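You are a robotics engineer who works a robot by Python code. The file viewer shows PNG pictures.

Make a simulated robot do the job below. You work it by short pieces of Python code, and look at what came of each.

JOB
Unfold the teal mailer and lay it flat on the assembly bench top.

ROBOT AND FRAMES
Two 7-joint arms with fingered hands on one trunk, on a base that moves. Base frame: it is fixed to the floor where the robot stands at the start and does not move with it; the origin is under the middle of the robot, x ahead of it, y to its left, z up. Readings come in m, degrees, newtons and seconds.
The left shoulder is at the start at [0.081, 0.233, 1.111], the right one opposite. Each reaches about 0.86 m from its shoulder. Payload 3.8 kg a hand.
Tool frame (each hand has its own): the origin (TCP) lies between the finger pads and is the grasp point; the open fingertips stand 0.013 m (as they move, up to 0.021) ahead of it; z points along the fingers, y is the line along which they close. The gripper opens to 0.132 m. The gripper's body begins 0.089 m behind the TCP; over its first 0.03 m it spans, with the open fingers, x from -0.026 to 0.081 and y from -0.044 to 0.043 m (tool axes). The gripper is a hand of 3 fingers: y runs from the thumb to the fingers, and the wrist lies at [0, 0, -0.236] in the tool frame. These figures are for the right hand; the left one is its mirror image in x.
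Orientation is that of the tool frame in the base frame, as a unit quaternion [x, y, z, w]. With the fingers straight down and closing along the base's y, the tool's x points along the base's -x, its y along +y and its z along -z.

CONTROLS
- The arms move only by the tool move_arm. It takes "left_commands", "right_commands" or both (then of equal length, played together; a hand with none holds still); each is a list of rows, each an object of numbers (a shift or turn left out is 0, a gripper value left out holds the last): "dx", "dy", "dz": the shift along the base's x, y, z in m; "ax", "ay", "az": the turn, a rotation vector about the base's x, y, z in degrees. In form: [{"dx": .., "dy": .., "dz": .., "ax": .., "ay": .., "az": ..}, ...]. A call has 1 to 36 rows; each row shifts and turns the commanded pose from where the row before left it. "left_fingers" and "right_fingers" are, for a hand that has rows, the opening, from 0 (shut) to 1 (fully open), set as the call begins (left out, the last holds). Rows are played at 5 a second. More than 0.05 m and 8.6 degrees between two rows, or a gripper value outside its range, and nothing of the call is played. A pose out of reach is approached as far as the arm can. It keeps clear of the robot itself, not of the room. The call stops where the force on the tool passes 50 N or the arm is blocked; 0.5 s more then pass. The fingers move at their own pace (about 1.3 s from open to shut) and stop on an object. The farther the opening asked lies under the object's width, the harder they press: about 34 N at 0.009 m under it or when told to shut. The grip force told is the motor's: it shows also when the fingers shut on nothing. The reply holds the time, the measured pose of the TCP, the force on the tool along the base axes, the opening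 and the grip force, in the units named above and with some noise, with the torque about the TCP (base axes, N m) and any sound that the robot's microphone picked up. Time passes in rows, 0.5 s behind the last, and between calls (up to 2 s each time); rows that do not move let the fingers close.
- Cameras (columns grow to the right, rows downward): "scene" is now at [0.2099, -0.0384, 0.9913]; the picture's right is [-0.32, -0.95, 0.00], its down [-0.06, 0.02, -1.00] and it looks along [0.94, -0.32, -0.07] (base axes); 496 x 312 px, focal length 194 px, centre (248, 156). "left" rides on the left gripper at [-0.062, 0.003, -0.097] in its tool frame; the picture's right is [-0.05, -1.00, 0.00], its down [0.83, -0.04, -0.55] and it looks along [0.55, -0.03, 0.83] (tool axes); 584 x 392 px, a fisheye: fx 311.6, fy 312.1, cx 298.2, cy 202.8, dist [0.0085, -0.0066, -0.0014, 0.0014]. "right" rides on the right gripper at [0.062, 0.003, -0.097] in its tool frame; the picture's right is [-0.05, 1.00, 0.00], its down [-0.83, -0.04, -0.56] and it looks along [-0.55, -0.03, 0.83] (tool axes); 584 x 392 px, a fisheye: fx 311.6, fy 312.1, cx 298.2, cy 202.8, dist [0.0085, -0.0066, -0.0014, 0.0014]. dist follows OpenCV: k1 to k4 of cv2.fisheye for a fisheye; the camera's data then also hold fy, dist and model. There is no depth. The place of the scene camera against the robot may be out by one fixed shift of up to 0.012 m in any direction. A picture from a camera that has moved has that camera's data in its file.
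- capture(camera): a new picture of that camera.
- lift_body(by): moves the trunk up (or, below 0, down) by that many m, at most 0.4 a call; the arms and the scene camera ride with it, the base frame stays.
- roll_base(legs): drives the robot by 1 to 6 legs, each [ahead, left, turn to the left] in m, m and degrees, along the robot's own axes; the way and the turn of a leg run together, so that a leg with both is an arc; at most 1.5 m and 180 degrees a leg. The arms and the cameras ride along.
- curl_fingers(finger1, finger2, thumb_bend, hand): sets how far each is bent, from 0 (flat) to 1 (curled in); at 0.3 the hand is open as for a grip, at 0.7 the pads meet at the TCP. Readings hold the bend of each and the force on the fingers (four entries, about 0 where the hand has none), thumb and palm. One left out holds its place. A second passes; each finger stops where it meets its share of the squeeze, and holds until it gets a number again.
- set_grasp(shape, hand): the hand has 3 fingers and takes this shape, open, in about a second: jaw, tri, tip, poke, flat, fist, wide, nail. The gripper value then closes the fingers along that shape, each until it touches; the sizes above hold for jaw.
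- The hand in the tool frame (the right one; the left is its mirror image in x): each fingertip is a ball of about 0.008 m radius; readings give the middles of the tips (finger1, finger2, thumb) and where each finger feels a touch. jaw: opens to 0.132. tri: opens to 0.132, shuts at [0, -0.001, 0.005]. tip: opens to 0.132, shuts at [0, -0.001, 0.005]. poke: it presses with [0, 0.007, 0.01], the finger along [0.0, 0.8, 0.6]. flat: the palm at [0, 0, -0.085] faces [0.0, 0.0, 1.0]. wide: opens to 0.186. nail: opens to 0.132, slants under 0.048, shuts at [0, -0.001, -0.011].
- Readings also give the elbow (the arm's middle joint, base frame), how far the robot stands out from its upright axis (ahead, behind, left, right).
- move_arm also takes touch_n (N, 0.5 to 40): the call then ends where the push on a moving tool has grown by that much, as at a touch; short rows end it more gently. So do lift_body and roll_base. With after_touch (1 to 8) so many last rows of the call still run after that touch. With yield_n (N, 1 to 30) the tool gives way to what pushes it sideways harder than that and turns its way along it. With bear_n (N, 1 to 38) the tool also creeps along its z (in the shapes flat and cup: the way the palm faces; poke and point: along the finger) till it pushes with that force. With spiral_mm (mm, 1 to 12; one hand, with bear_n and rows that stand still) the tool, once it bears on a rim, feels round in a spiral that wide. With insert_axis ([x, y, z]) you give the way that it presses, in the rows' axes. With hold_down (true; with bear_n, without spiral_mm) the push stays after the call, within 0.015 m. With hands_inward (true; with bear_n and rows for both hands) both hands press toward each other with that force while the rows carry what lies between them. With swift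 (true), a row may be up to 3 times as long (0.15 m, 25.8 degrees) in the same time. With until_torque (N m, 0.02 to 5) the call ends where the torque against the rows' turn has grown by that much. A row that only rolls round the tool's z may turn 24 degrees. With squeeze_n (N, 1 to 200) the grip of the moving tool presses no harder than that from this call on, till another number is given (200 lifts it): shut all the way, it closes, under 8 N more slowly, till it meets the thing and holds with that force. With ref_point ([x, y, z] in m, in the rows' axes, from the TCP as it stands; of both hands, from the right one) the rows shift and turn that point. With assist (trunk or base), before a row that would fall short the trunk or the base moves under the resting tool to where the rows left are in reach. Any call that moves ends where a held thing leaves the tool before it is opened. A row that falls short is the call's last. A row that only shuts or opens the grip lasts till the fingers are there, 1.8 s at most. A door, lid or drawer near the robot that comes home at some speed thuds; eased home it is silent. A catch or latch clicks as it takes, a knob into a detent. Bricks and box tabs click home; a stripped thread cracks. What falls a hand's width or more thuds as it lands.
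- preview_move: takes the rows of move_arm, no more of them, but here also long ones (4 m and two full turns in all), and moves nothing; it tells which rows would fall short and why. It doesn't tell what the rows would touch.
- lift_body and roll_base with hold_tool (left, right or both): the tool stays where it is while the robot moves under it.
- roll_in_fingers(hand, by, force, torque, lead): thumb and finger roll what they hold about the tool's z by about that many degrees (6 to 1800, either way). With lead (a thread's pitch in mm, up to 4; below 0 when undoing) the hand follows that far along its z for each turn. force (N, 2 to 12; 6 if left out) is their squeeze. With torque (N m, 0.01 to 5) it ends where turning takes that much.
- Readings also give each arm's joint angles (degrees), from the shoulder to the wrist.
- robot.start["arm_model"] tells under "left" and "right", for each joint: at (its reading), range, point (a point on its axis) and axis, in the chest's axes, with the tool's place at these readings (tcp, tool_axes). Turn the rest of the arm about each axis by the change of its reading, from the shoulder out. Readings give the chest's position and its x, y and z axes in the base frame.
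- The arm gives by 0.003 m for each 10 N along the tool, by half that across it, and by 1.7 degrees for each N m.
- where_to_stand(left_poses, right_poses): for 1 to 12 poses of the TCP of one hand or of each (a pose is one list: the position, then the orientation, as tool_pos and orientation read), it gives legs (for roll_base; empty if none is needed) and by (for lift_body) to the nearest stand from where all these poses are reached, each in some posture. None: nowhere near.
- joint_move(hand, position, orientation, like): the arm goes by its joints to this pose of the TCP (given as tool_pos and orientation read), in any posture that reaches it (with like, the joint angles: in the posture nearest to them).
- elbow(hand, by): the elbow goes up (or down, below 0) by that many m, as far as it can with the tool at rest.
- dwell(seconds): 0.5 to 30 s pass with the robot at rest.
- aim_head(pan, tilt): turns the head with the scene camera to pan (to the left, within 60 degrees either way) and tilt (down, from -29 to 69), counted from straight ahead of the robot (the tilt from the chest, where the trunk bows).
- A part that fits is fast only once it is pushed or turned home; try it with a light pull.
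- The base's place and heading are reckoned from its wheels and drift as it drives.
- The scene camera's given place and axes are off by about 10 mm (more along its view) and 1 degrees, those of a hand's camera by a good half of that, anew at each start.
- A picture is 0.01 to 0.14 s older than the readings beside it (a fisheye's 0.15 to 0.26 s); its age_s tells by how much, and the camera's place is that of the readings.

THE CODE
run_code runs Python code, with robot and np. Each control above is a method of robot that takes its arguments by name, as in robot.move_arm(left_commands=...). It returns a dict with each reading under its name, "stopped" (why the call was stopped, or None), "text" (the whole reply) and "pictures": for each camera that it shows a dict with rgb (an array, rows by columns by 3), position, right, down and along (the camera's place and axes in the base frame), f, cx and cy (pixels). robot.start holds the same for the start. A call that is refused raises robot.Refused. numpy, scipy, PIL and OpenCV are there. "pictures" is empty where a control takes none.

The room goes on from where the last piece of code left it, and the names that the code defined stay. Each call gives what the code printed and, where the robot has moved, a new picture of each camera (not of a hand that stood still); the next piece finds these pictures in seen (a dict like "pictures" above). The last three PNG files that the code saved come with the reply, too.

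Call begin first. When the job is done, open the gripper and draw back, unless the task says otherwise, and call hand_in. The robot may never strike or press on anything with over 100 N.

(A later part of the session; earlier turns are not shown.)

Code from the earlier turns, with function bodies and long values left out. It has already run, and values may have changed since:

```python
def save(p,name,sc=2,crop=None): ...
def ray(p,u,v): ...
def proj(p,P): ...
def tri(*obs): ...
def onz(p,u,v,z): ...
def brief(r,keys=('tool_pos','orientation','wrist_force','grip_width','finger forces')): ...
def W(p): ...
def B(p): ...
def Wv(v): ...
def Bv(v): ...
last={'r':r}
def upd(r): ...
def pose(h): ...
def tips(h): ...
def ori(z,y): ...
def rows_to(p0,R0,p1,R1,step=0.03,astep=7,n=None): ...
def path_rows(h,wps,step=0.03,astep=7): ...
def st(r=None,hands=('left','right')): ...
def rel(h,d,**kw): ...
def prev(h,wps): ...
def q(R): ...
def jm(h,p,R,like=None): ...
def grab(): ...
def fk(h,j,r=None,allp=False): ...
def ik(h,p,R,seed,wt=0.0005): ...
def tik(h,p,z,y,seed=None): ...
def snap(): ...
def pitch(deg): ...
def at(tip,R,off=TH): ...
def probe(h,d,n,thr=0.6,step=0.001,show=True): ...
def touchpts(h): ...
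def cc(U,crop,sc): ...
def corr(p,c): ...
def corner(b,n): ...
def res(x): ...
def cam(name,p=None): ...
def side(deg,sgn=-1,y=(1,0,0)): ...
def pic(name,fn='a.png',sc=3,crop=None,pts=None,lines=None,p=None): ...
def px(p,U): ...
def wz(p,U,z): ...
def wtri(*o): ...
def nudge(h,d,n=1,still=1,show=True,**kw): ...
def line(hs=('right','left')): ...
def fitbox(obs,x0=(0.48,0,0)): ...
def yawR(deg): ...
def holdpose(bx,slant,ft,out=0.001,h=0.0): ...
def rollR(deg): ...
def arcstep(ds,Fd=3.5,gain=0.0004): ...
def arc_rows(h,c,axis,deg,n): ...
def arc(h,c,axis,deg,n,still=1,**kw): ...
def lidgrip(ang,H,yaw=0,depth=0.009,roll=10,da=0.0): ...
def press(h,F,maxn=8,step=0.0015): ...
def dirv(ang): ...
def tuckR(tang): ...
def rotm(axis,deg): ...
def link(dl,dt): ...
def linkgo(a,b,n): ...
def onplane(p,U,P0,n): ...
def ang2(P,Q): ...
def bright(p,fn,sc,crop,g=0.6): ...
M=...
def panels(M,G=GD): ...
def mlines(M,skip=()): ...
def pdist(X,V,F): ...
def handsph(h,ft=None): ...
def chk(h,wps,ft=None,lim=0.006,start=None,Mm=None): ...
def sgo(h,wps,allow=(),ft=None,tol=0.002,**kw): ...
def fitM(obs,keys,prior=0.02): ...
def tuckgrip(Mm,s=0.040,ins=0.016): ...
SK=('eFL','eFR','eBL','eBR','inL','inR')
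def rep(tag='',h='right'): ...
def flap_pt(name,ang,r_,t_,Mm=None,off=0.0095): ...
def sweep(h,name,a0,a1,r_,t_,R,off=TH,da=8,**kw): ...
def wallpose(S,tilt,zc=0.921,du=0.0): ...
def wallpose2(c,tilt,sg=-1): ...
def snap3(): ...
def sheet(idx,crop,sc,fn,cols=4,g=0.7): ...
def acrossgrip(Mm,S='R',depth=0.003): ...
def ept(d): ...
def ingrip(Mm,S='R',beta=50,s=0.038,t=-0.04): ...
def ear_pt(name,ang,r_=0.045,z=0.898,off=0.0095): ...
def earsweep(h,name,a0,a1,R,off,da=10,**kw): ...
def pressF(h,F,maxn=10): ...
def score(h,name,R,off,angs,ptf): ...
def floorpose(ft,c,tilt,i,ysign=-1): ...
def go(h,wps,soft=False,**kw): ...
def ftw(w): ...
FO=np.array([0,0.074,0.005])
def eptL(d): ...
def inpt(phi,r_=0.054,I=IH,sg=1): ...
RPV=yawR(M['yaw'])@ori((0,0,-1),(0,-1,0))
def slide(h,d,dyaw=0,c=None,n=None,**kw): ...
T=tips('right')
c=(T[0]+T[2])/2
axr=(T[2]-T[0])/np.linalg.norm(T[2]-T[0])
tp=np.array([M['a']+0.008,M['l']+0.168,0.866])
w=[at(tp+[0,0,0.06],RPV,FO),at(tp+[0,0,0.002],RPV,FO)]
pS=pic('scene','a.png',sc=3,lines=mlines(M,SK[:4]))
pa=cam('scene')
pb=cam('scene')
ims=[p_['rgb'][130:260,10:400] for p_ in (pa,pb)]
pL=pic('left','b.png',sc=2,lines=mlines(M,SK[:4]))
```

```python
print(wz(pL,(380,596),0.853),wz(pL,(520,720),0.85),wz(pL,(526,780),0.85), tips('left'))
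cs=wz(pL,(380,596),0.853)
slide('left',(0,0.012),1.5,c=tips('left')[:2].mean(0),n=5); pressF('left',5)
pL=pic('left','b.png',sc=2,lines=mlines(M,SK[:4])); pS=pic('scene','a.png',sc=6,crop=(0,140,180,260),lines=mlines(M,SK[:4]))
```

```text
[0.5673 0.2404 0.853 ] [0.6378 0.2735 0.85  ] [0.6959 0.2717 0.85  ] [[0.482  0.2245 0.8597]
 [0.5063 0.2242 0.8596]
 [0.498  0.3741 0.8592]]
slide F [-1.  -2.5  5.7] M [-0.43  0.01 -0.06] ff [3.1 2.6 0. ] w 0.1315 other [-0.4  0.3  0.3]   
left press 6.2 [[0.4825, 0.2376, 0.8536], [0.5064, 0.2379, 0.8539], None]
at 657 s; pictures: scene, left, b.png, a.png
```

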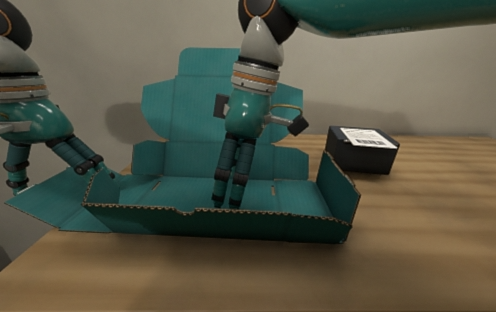

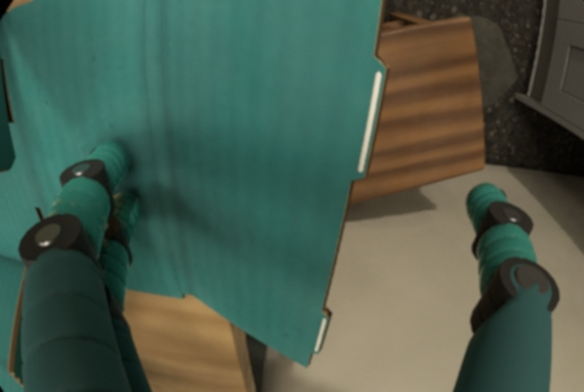

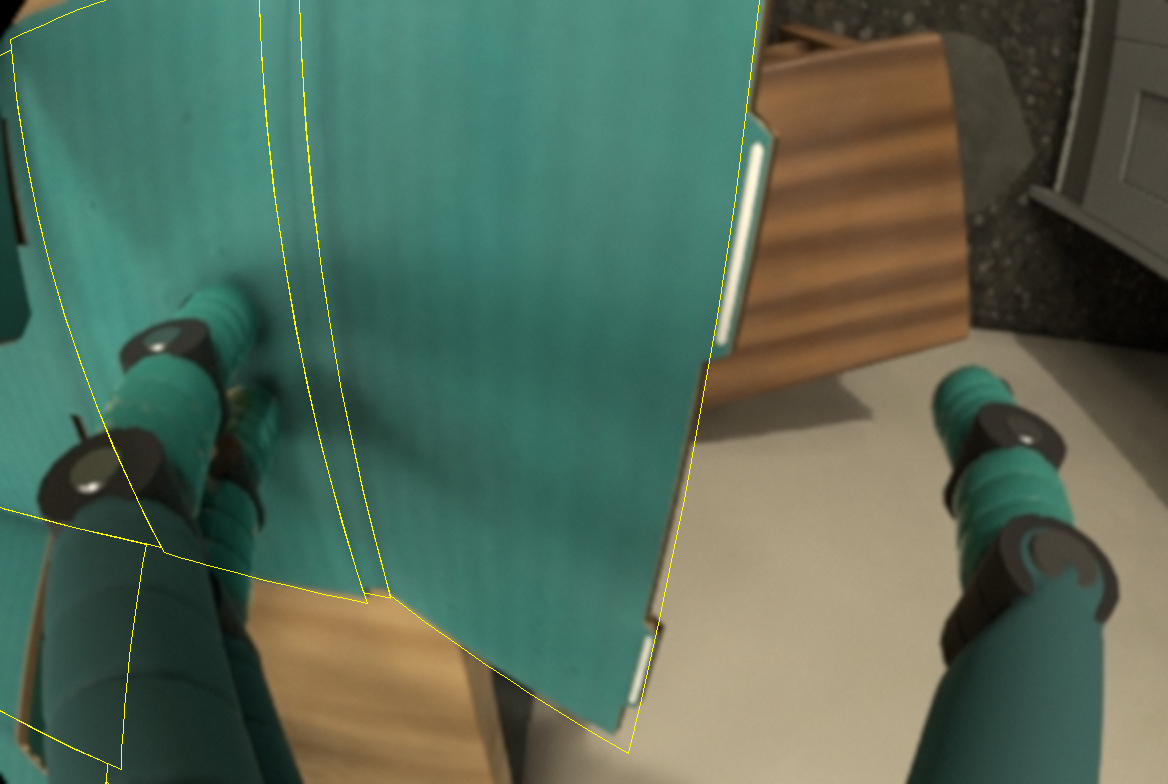

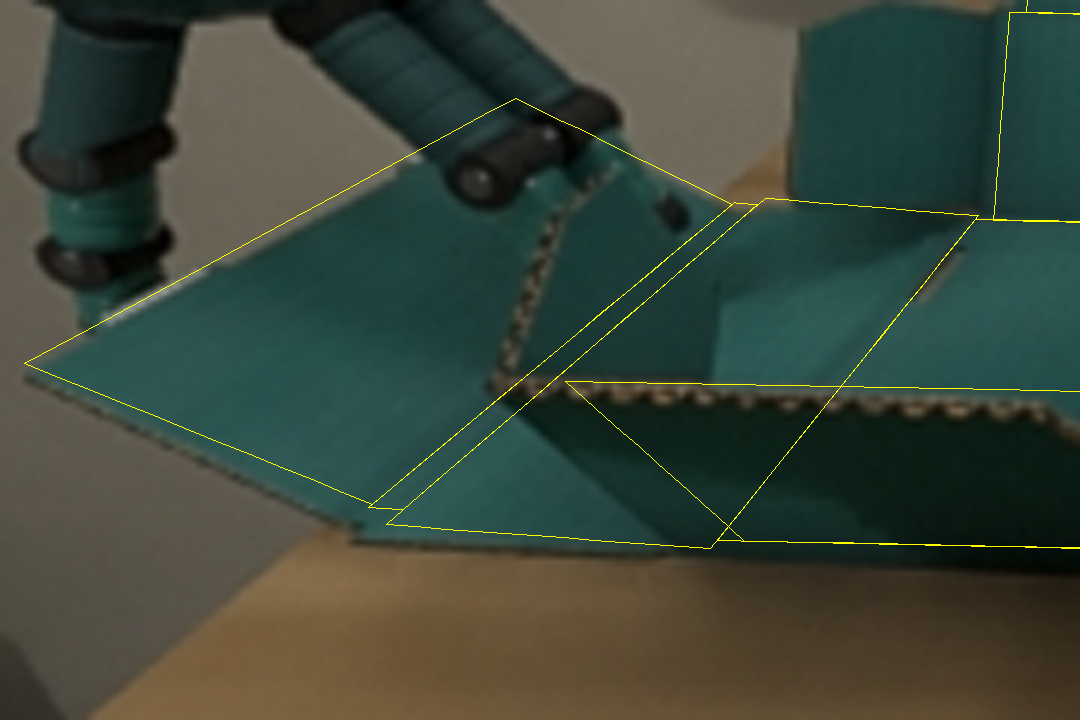

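```python
print(wz(pS,(352,540),0.852),wz(pL,(367,594),0.853),wz(pS,(335,530),0.85),wz(pS,(95,718),0.85),wz(pL,(462,660),0.85))
M['sideL']=0
fitM([(pS,'sideL',2,(352,540)),(pS,'sideL',3,(668,552)),(pL,'sideL',1,(367,594)),(pS,'inL',2,(28,378)),(pL,'inL',1,(617,735))],['a','l','yaw','inL'])
RH=yawR(M['yaw'])@ori((0,0,-1),(0,-1,0))
ftRo=[[0.012,0.074,0.005],[-0.012,0.074,0.005],[0,-0.075,0.004]]
p,R=pose('right'); cH=np.array([M['a']+0.005,M['l']-0.03,0.866])
wps=[(p+[0,0,0.07],R),(cH+[0,0,0.09],RH),(cH+[0,0,0.006],RH)]
print(chk('right',wps[:2],lim=0.02)); print(chk('right',wps[2:],ft=ftRo,lim=0.02,start=wps[1])); prev('right',wps)
sgo('right',wps[:2],maxturn=100,quiet=True)
sgo('right',[(cH+[0,0,0.07],RH)],fingers=1.0,ft=ftRo,quiet=True); upd(robot.dwell(seconds=0.6))
sgo('right',wps[2:],quiet=True,step=0.012)
probe('right',(0,0,-1),10,thr=1.5,step=0.001,show=False); pressF('right',7); rep('r','right')
pR=pic('right','b.png',sc=2,lines=mlines(M,SK[:4])); pS=pic('scene','a.png',sc=3,lines=mlines(M,SK[:4]))
```

```text
[0.4177 0.2611 0.852 ] [0.5677 0.2485 0.853 ] [0.4226 0.2701 0.85  ] [0.374 0.273 0.85 ] [0.6008 0.2711 0.85  ]
{'a': 0.478, 'l': 0.0651, 'yaw': -4.7379, 'inL': 30.9826} res [ 2.  -0.6 -0.9  1.4 -0.6 -2.1  1.5 -1.2  1.5  0.7]
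{}
{'base': (0.006, 'tip0', 'wp0 1.00'), 'sideR': (0.0109, 'tip0', 'wp0 1.00'), 'bench': (0.009, 'tip0', 'wp0 1.00')}
right hand would fall short: row 2, 3 (row 2: joint 7 at its end (1 is at the shoulder); short by 0.004 m and 25.0 degrees; another posture of the arm reaches the last pose; with assist the robot looks for a place from which the rows are in reach)
right fingertips at the last pose, as now bent (base frame): [[0.682, -0.325, 0.866], [0.66, -0.317, 0.867], [0.697, -0.234, 0.868]]
stopped: None t 660.3
  right p [0.4844 0.0329 0.9542] z [-0.04  0.04 -1.  ] y [-0.5  -0.87 -0.02] F [-0.1  0.9 -1.1] w 0.073 ff [0.1, 0.0, 0.0, 0.0, 0.0, 0.0]
  !! left_touch: [[-0.0122, 0.0741, 0.0111], [0.0109, 0.0744, 0.0111], -]
  !! right hand out of reach, approached as far as the arm can: row 14 (row 14: joint 7 at its end (1 is at the shoulder); short by 0.001 m and 6.0 degrees)
  !! right joints allow a turn about the tool's z of: [340.0, 0.0]
Traceback (most recent call last):
  File "code120", line 9, in <module>
    sgo('right',wps[:2],maxturn=100,quiet=True)
    ~~~^^^^^^^^^^^^^^^^^^^^^^^^^^^^^^^^^^^^^^^^
  File "code49", line 75, in sgo
    return go(h,wps,**kw)
  File "code92", line 6, in go
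    st(r,(h,)); raise RuntimeError('move fell short or stopped')
                ^^^^^^^^^^^^^^^^^^^^^^^^^^^^^^^^^^^^^^^^^^^^^^^^
RuntimeError: move fell short or stopped
at 660 s; pictures: scene, right
```

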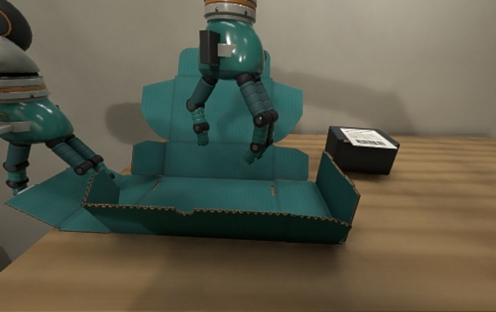

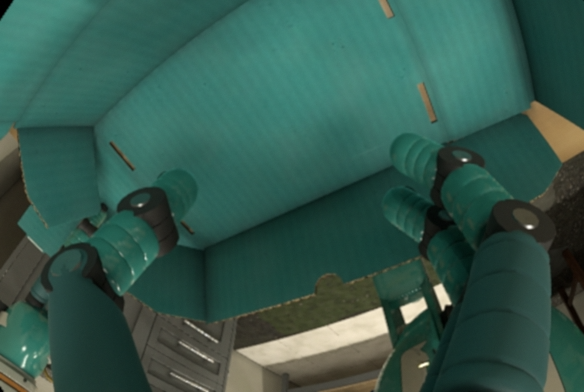

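```python
def reach(h,wps,**kw):
    p,R=pose(h);rows=[]
    for p1,R1 in wps:
        p1=p if p1 is None else np.array(p1,float); R1=R if R1 is None else R1
        rows+=rows_to(p,R,p1,R1,n=1);p,R=p1,R1
    t=robot.preview_move(**{h+'_commands':rows})['text']
    assert 'every row is in reach' in t,t
RH=yawR(M['yaw'])@ori((0,0,-1),(0,1,0)); Rmid=ori((0,0,-1),(-1,0,0))
cH=np.array([M['a']+0.005,M['l']-0.025,0.866])
wps=[(cH+[0,0,0.09],Rmid),(cH+[0,0,0.09],RH),(cH+[0,0,0.006],RH)]
reach('right',wps)
sgo('right',wps[:2],maxturn=100,quiet=True)
sgo('right',[(cH+[0,0,0.07],RH)],fingers=1.0,ft=ftRo,quiet=True); upd(robot.dwell(seconds=0.6))
sgo('right',wps[2:],quiet=True,step=0.012)
probe('right',(0,0,-1),10,thr=1.5,step=0.001,show=False); pressF('right',7); rep('r','right'); print(last['r']['right_joint angles'])
pR=pic('right','b.png',sc=2,lines=mlines(M,SK[:4])); pS=pic('scene','a.png',sc=3,lines=mlines(M,SK[:4]))
```

```text
right press 8.3 [[0.4778, 0.1155, 0.8535], [0.5018, 0.1138, 0.8532], [0.4764, -0.0346, 0.8522]]
r F [-0.2 -0.2  8.3] M [-0.15 -0.    0.02] ff [1.5 1.7 5.2] w 0.1319 other [ 0.8 -0.1  6.1]   
[90.7, 20.7, -79.5, 71.4, 85.6, -80.7, -16.3]
at 677 s; pictures: scene, right, b.png, a.png
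```

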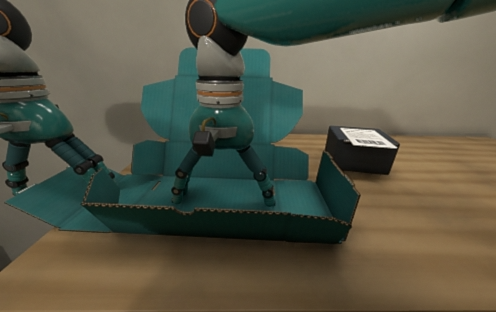

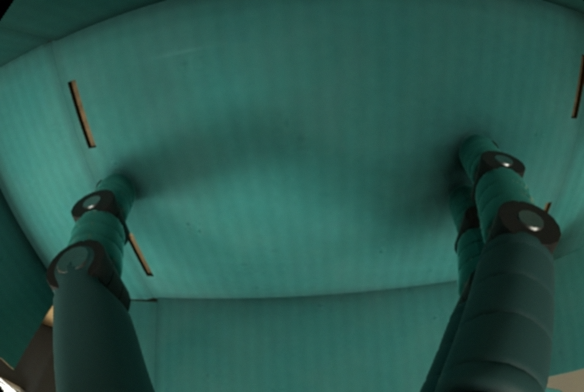

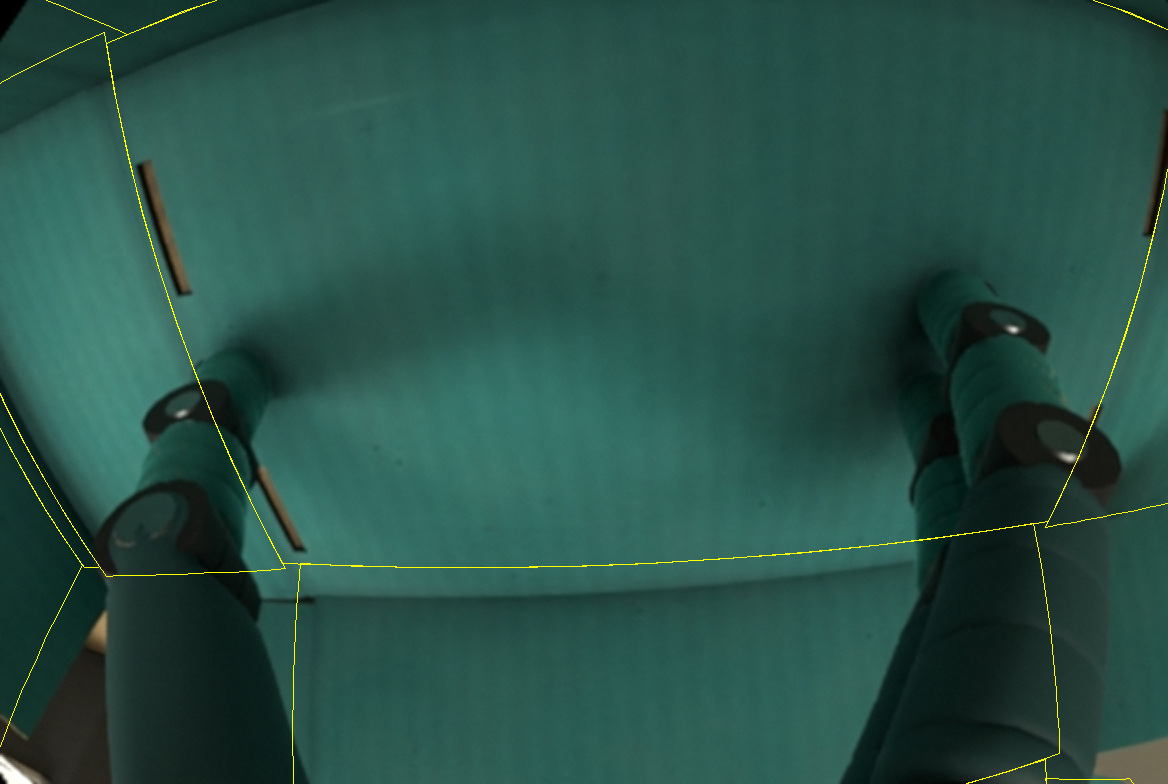

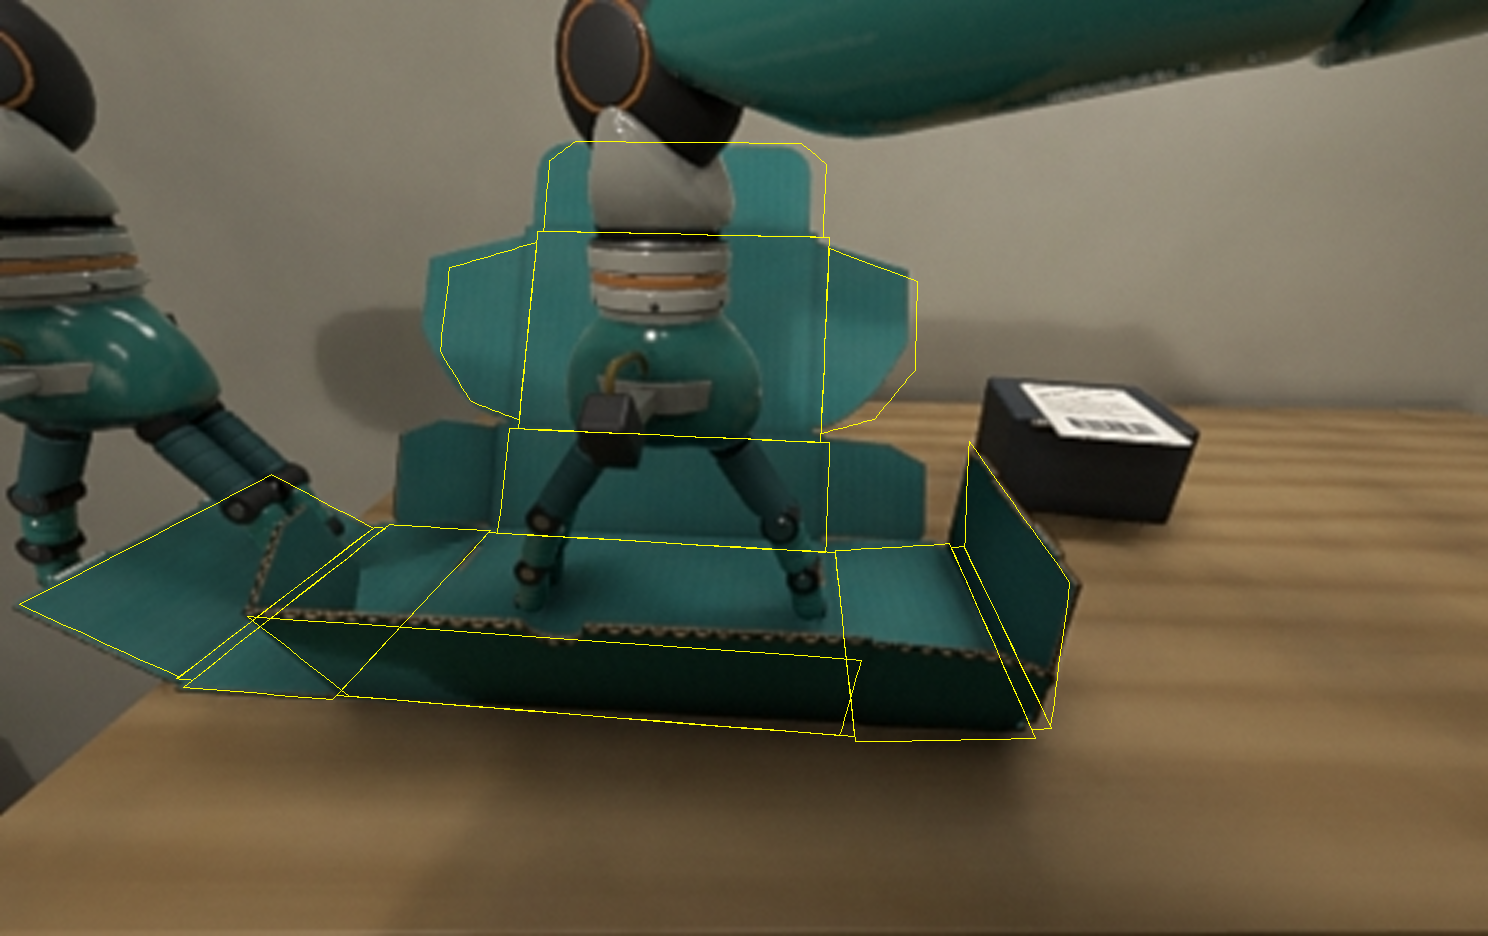

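```python
fitM([(pR,'base',(1,2),(330,598)),(pR,'base',(1,2),(900,563)),(pR,'base',(3,0),(110,82)),(pR,'base',(3,0),(320,3)),(pS,'base',(3,0),(400,703)),(pS,'base',(3,0),(850,722)),(pS,'sideL',2,(176,690)),(pS,'tuck',(4,5),(535,200)),(pS,'tuck',(0,1),(811,200))],['a','l','yaw'])
p,R=pose('left')
go('left',[(p+[0,0.0,0.03],R),(p+[0,0.01,0.09],R),((0.485,0.272,0.985),RPV)],quiet=True,step=0.012)
M['sideL']=4
V,F=panels(M)['sideL']; csp=(V[1]+V[2])/2; print(csp)
slide('right',(0,0.265-csp[1]),0.85-M['yaw'],c=csp[:2]); pressF('right',7)
pL=pic('left','b.png',sc=2,lines=mlines(M,SK[:4])); pS=pic('scene','a.png',sc=3,lines=mlines(M,SK[:4]))
```

```text
{'a': 0.4843, 'l': 0.0701, 'yaw': -3.2746} res [ 6.8  5.2  0.8  3.   3.1  0.7  0.8 -1.6 -0.3  0.5]
[0.4951 0.2589 0.8566]
slide F [-2.8 -0.8  9.5] M [-0.05  0.06 -0.04] ff [2.5 1.9 4.6] w 0.132 other [ 0.4 -0.6  1. ]   
right press 9.2 [[0.4873, 0.1196, 0.8524], [0.5122, 0.1195, 0.8526], [0.4985, -0.0294, 0.8523]]
at 682 s; pictures: scene, right, left, b.png, a.png
```

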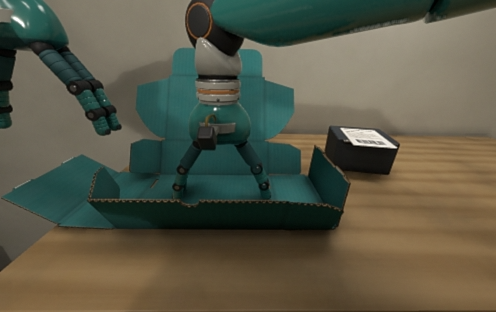

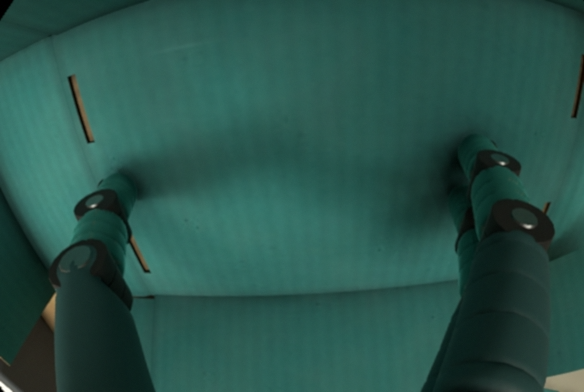

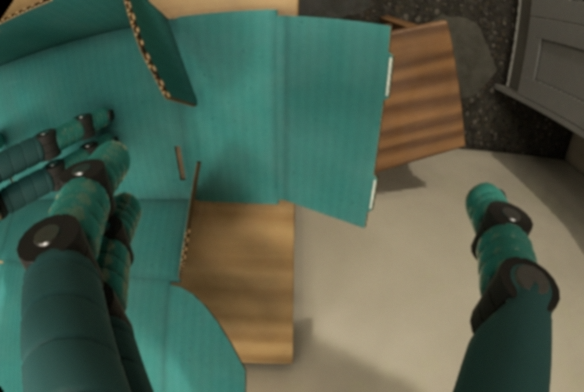

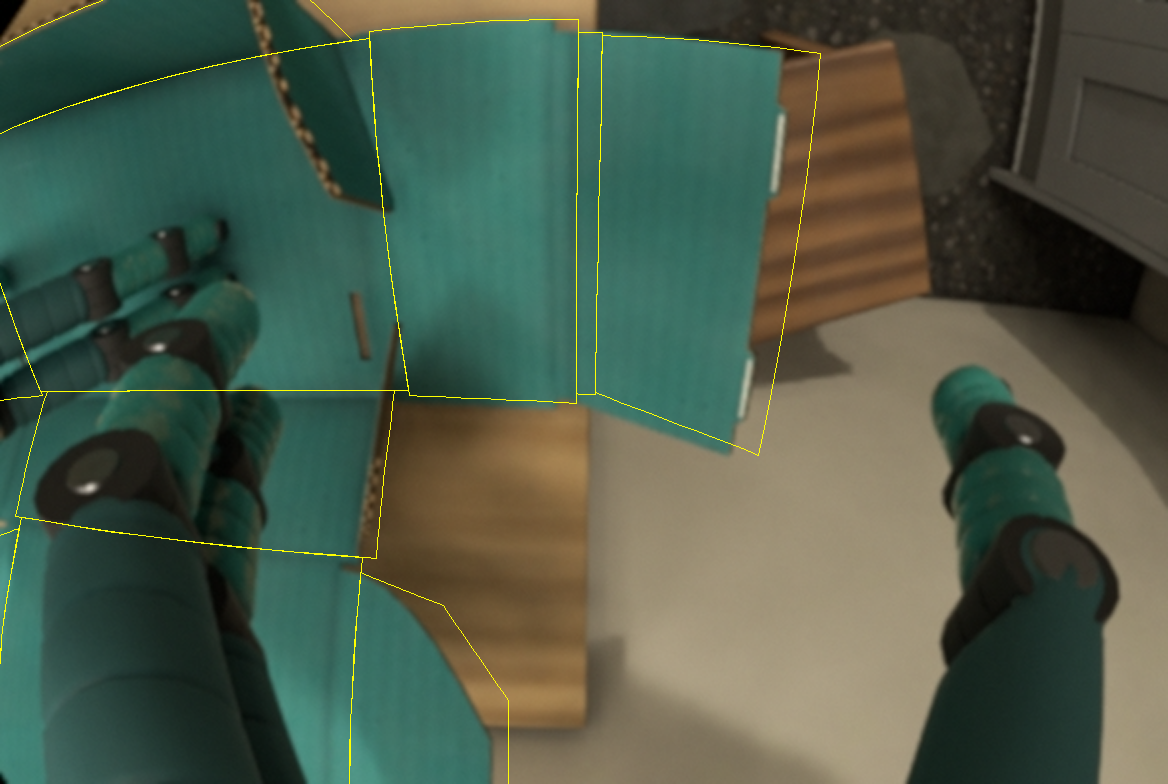

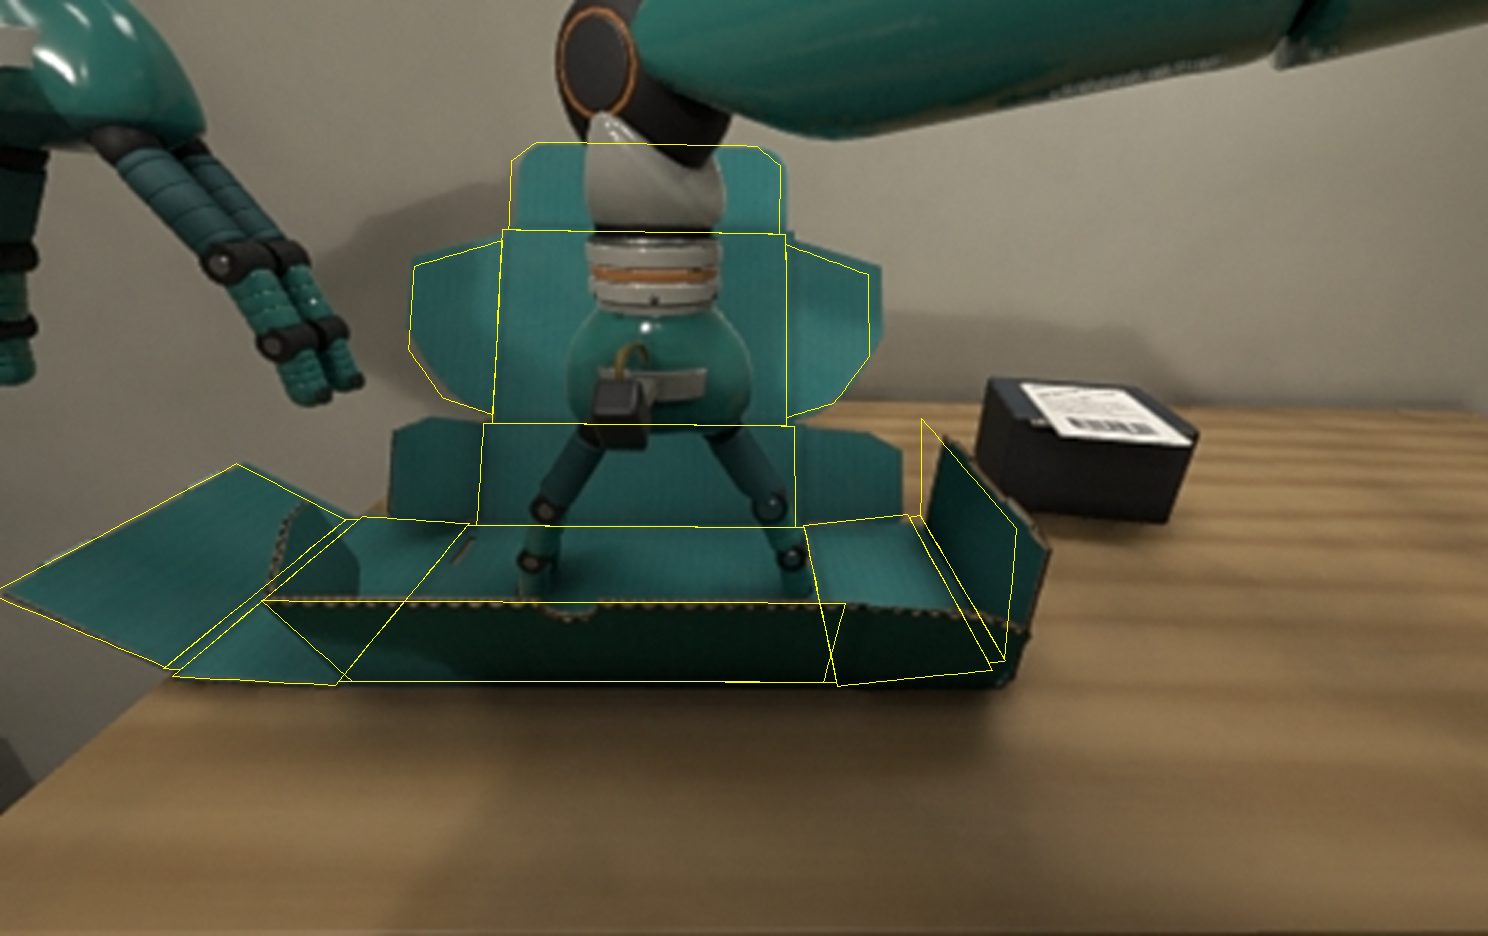

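```python
print(wz(pL,(555,22),0.857),wz(pL,(555,405),0.857),wz(pL,(597,15),0.85),wz(pL,(588,430),0.85))
slide('right',(0,0.0085)); pressF('right',8)
pL=pic('left','b.png',sc=2)
M['l']-=0.006
IH=np.array([M['a']+0.003,0.2715,0.852])
RPV=yawR(M['yaw'])@ori((0,0,-1),(0,-1,0)); axL=yawR(M['yaw'])[:,0]
go('left',[at(inpt(40,I=IH)+[0,0,0.02],RPV,FO),at(inpt(36,I=IH),RPV,FO)],quiet=True,step=0.015)
FR=[]
for phi in (20,5,-5,-12,-18,-22):
    go('left',[at(inpt(phi,I=IH),RPV,FO)],step=0.006,quiet=True); rep(str(phi),'left'); snap3()
    if max(last['r']['left_finger forces'])>4: break
print(tips('left'),touchpts('left'))
sheet(0,(0,150,170,280),2.6,'a.png',cols=3)
```

```text
[0.4217 0.2562 0.857 ] [0.5704 0.2572 0.857 ] [0.4187 0.2698 0.85  ] [0.588  0.2714 0.85  ]
slide F [-0.7 -3.9  9.5] M [ 0.04 -0.   -0.03] ff [1.8 3.2 4.1] w 0.1309 other [ 0.3 -0.4  0.5]   
right press 8.6 [[0.4892, 0.1272, 0.8536], [0.5124, 0.1269, 0.8533], [0.4982, -0.0218, 0.8539]]
20 F [ 0.8 -0.6 -0.2] M [-0.01 -0.   -0.02] ff [0.2 0.2 0.1] w 0.1314 other [ 0.6 -2.4  8.5]   
5 F [ 0.2 -0.8  1.4] M [-0.06 -0.05 -0.03] ff [0.3 0.3 0.1] w 0.1315 other [ 0.2 -1.5  8. ]   
-5 F [ 0.3 -0.3  0.9] M [-0.06 -0.01 -0.02] ff [0.3 0.4 0.1] w 0.131 other [-0.3 -0.8  7.9]   
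-12 F [ 0.3 -0.   0.6] M [-0.1  -0.01 -0.01] ff [0.3 0.3 0. ] w 0.131 other [ 0.1 -1.6  9.4]   
-18 F [0.1 0.5 1.4] M [-0.09 -0.01  0.02] ff [0.6 0.3 0.1] w 0.131 other [ 0.8 -1.4  8.1]   
-22 F [-0.1  0.8  0.4] M [-0.08  0.   -0.02] ff [0.1 1.  0. ] w 0.1314 other [ 0.6 -1.5  8.7]   
[[0.489  0.3246 0.8394]
 [0.5132 0.3251 0.8388]
 [0.499  0.4741 0.8398]] [None, [0.5104, 0.3172, 0.8339], None]
at 691 s; pictures: scene, right, left, b.png, a.png
```

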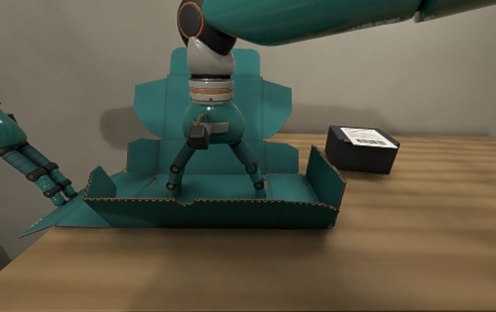

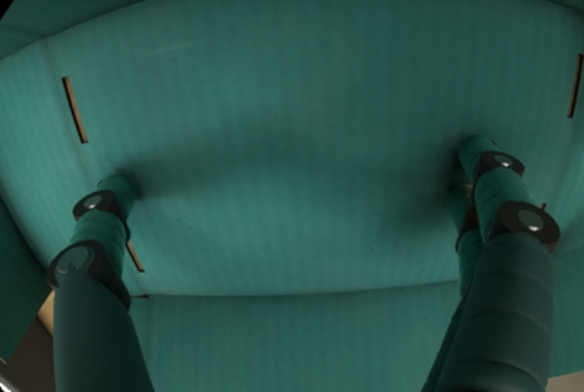

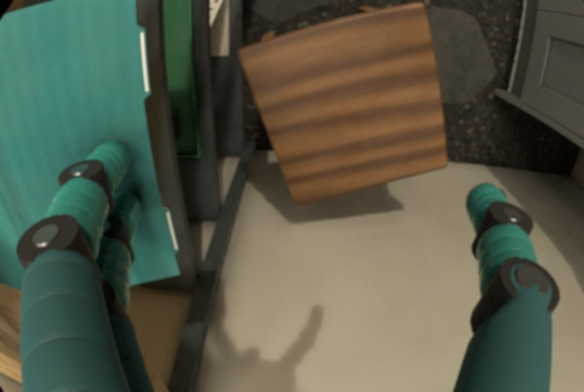

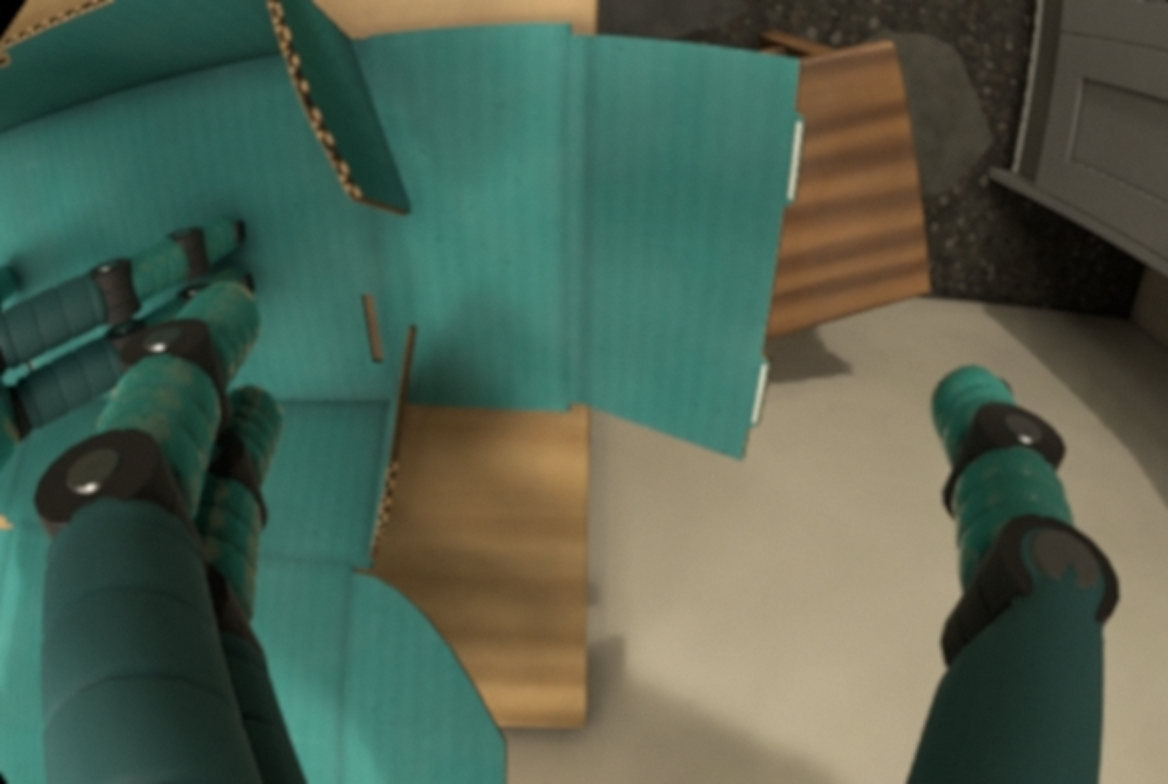

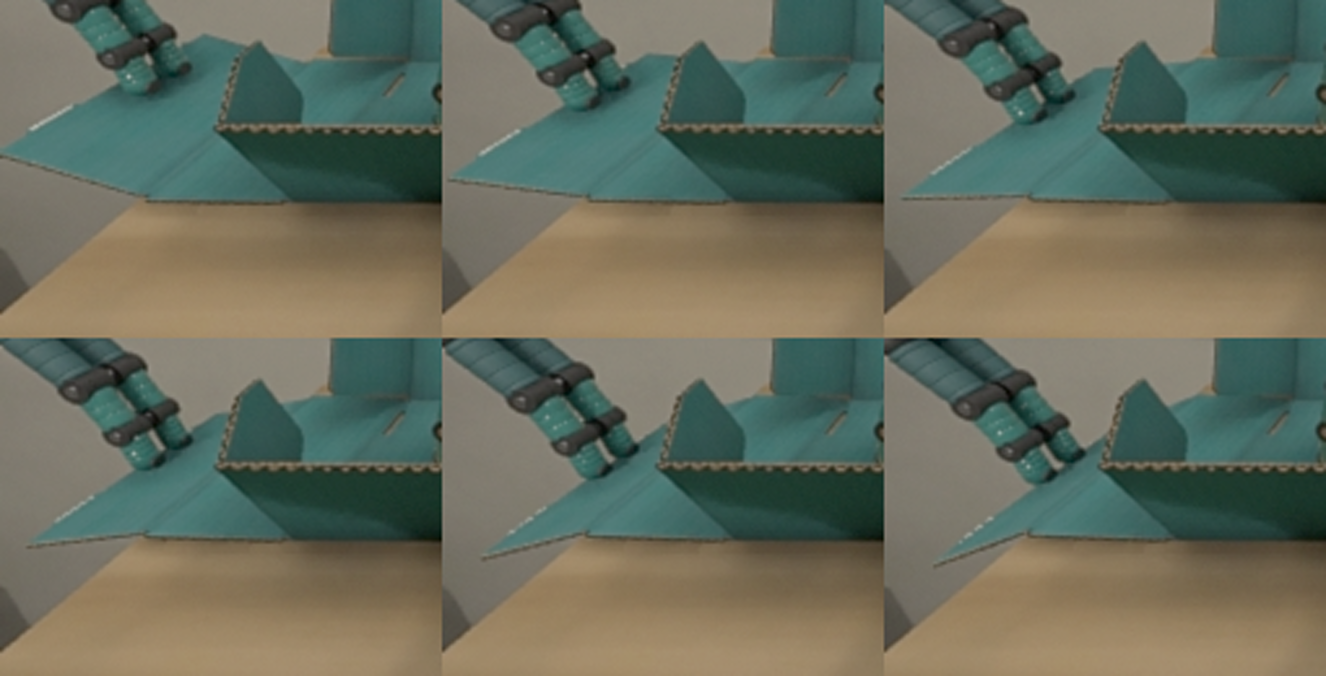

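```python
go('left',[at(inpt(10,I=IH),RPV,FO),at(inpt(10,I=IH)+[0,0.0,0.06],RPV,FO)],step=0.008,quiet=True)
M.update(inL=6,sideL=3)
pS=pic('scene','a.png',sc=8,crop=(0,150,170,260),lines=mlines(M,SK[:4])); pL=pic('left','b.png',sc=2,lines=mlines(M,SK[:4]))
```

```text
at 694 s; pictures: scene, left, a.png, b.png
```

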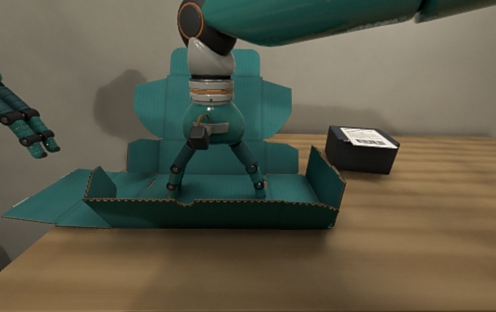

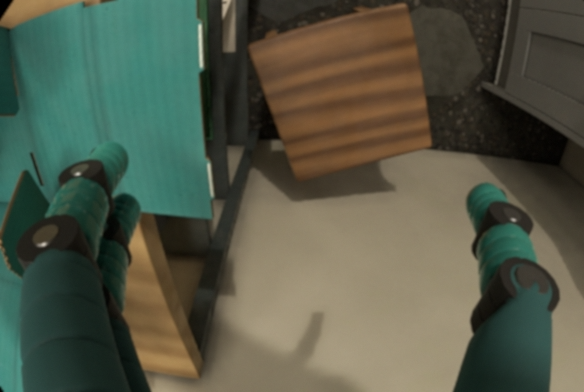

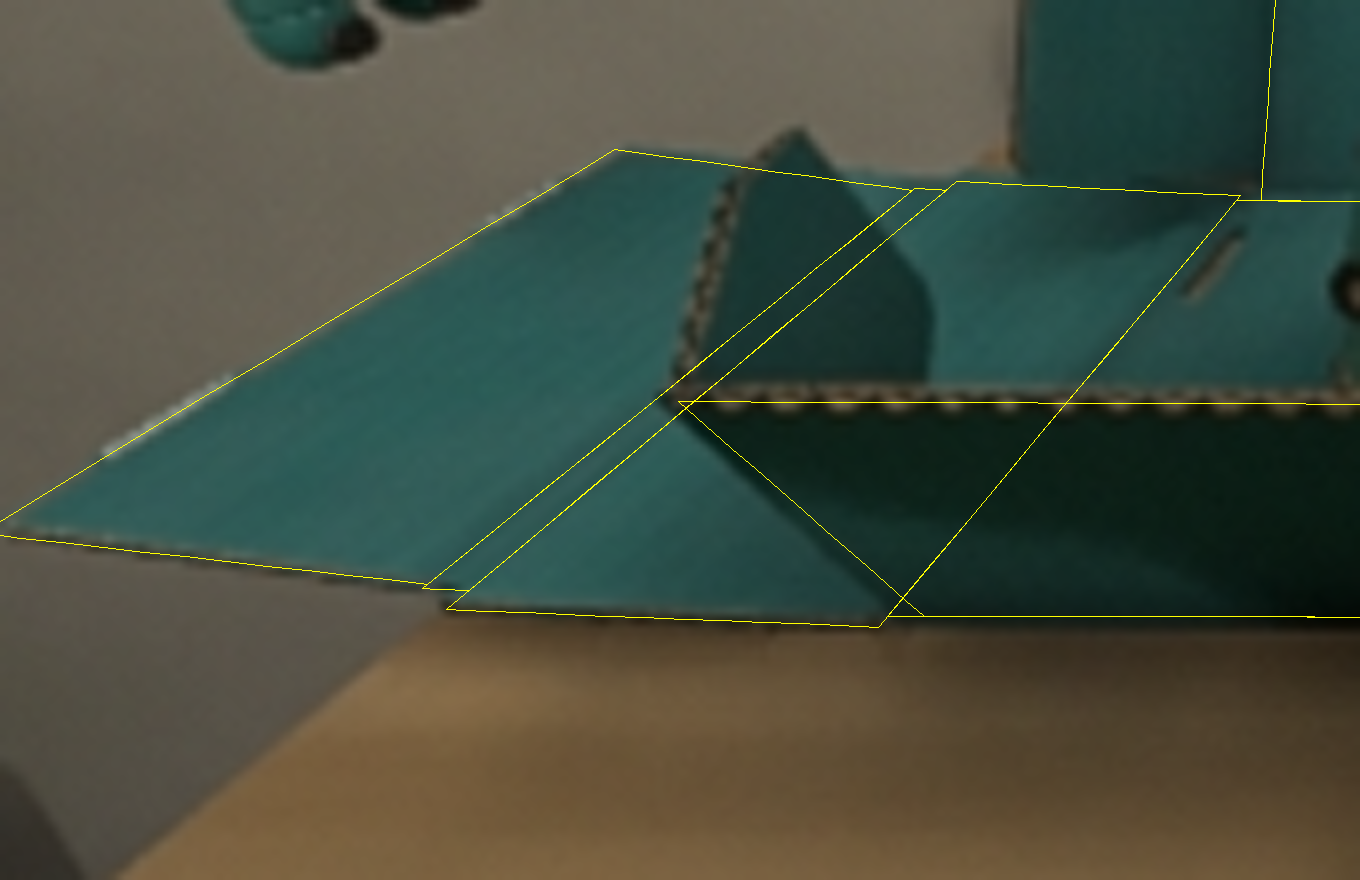

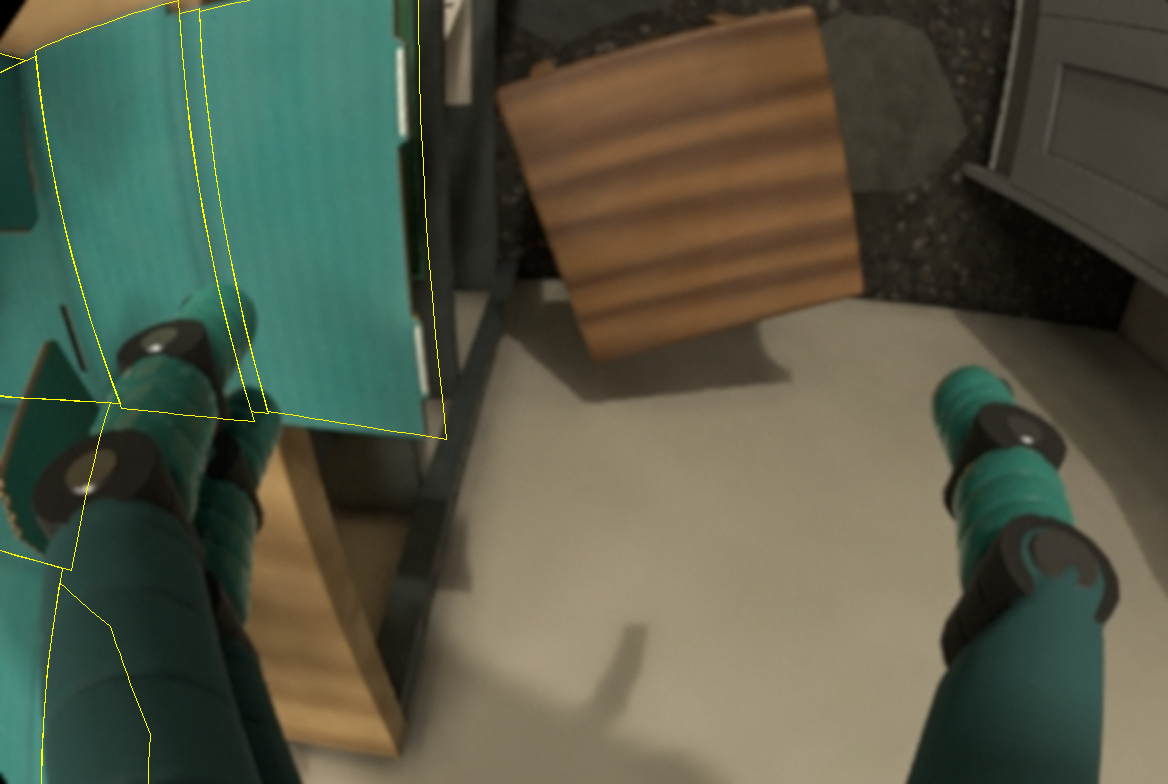

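```python
pressF('right',8)
go('left',[at(inpt(12,I=IH),RPV,FO)],step=0.015,quiet=True)
go('left',[at(inpt(p_,I=IH),RPV,FO) for p_ in (0,-10,-20,-26,-31)],step=0.005,quiet=True); rep('-31','left')
pic('scene','b.png',sc=8,crop=(0,150,170,260))
go('left',[at(inpt(-10,I=IH),RPV,FO),at(inpt(10,I=IH),RPV,FO),at(inpt(10,I=IH)+[0,0.0,0.06],RPV,FO)],step=0.008,quiet=True)
M.update(inL=-2,sideL=3)
pS=pic('scene','a.png',sc=8,crop=(0,150,170,260),lines=mlines(M,SK[:4]))
```

```text
right press 11.1 [[0.4893, 0.1277, 0.8536], [0.5123, 0.1277, 0.8536], [0.4992, -0.0207, 0.8532]]
-31 F [-1.1 -0.   2. ] M [-0.07 -0.    0.  ] ff [0.9 0.1 0.1] w 0.1308 other [ 0.9 -0.8  8.7]
at 704 s; pictures: scene, b.png, a.png
```

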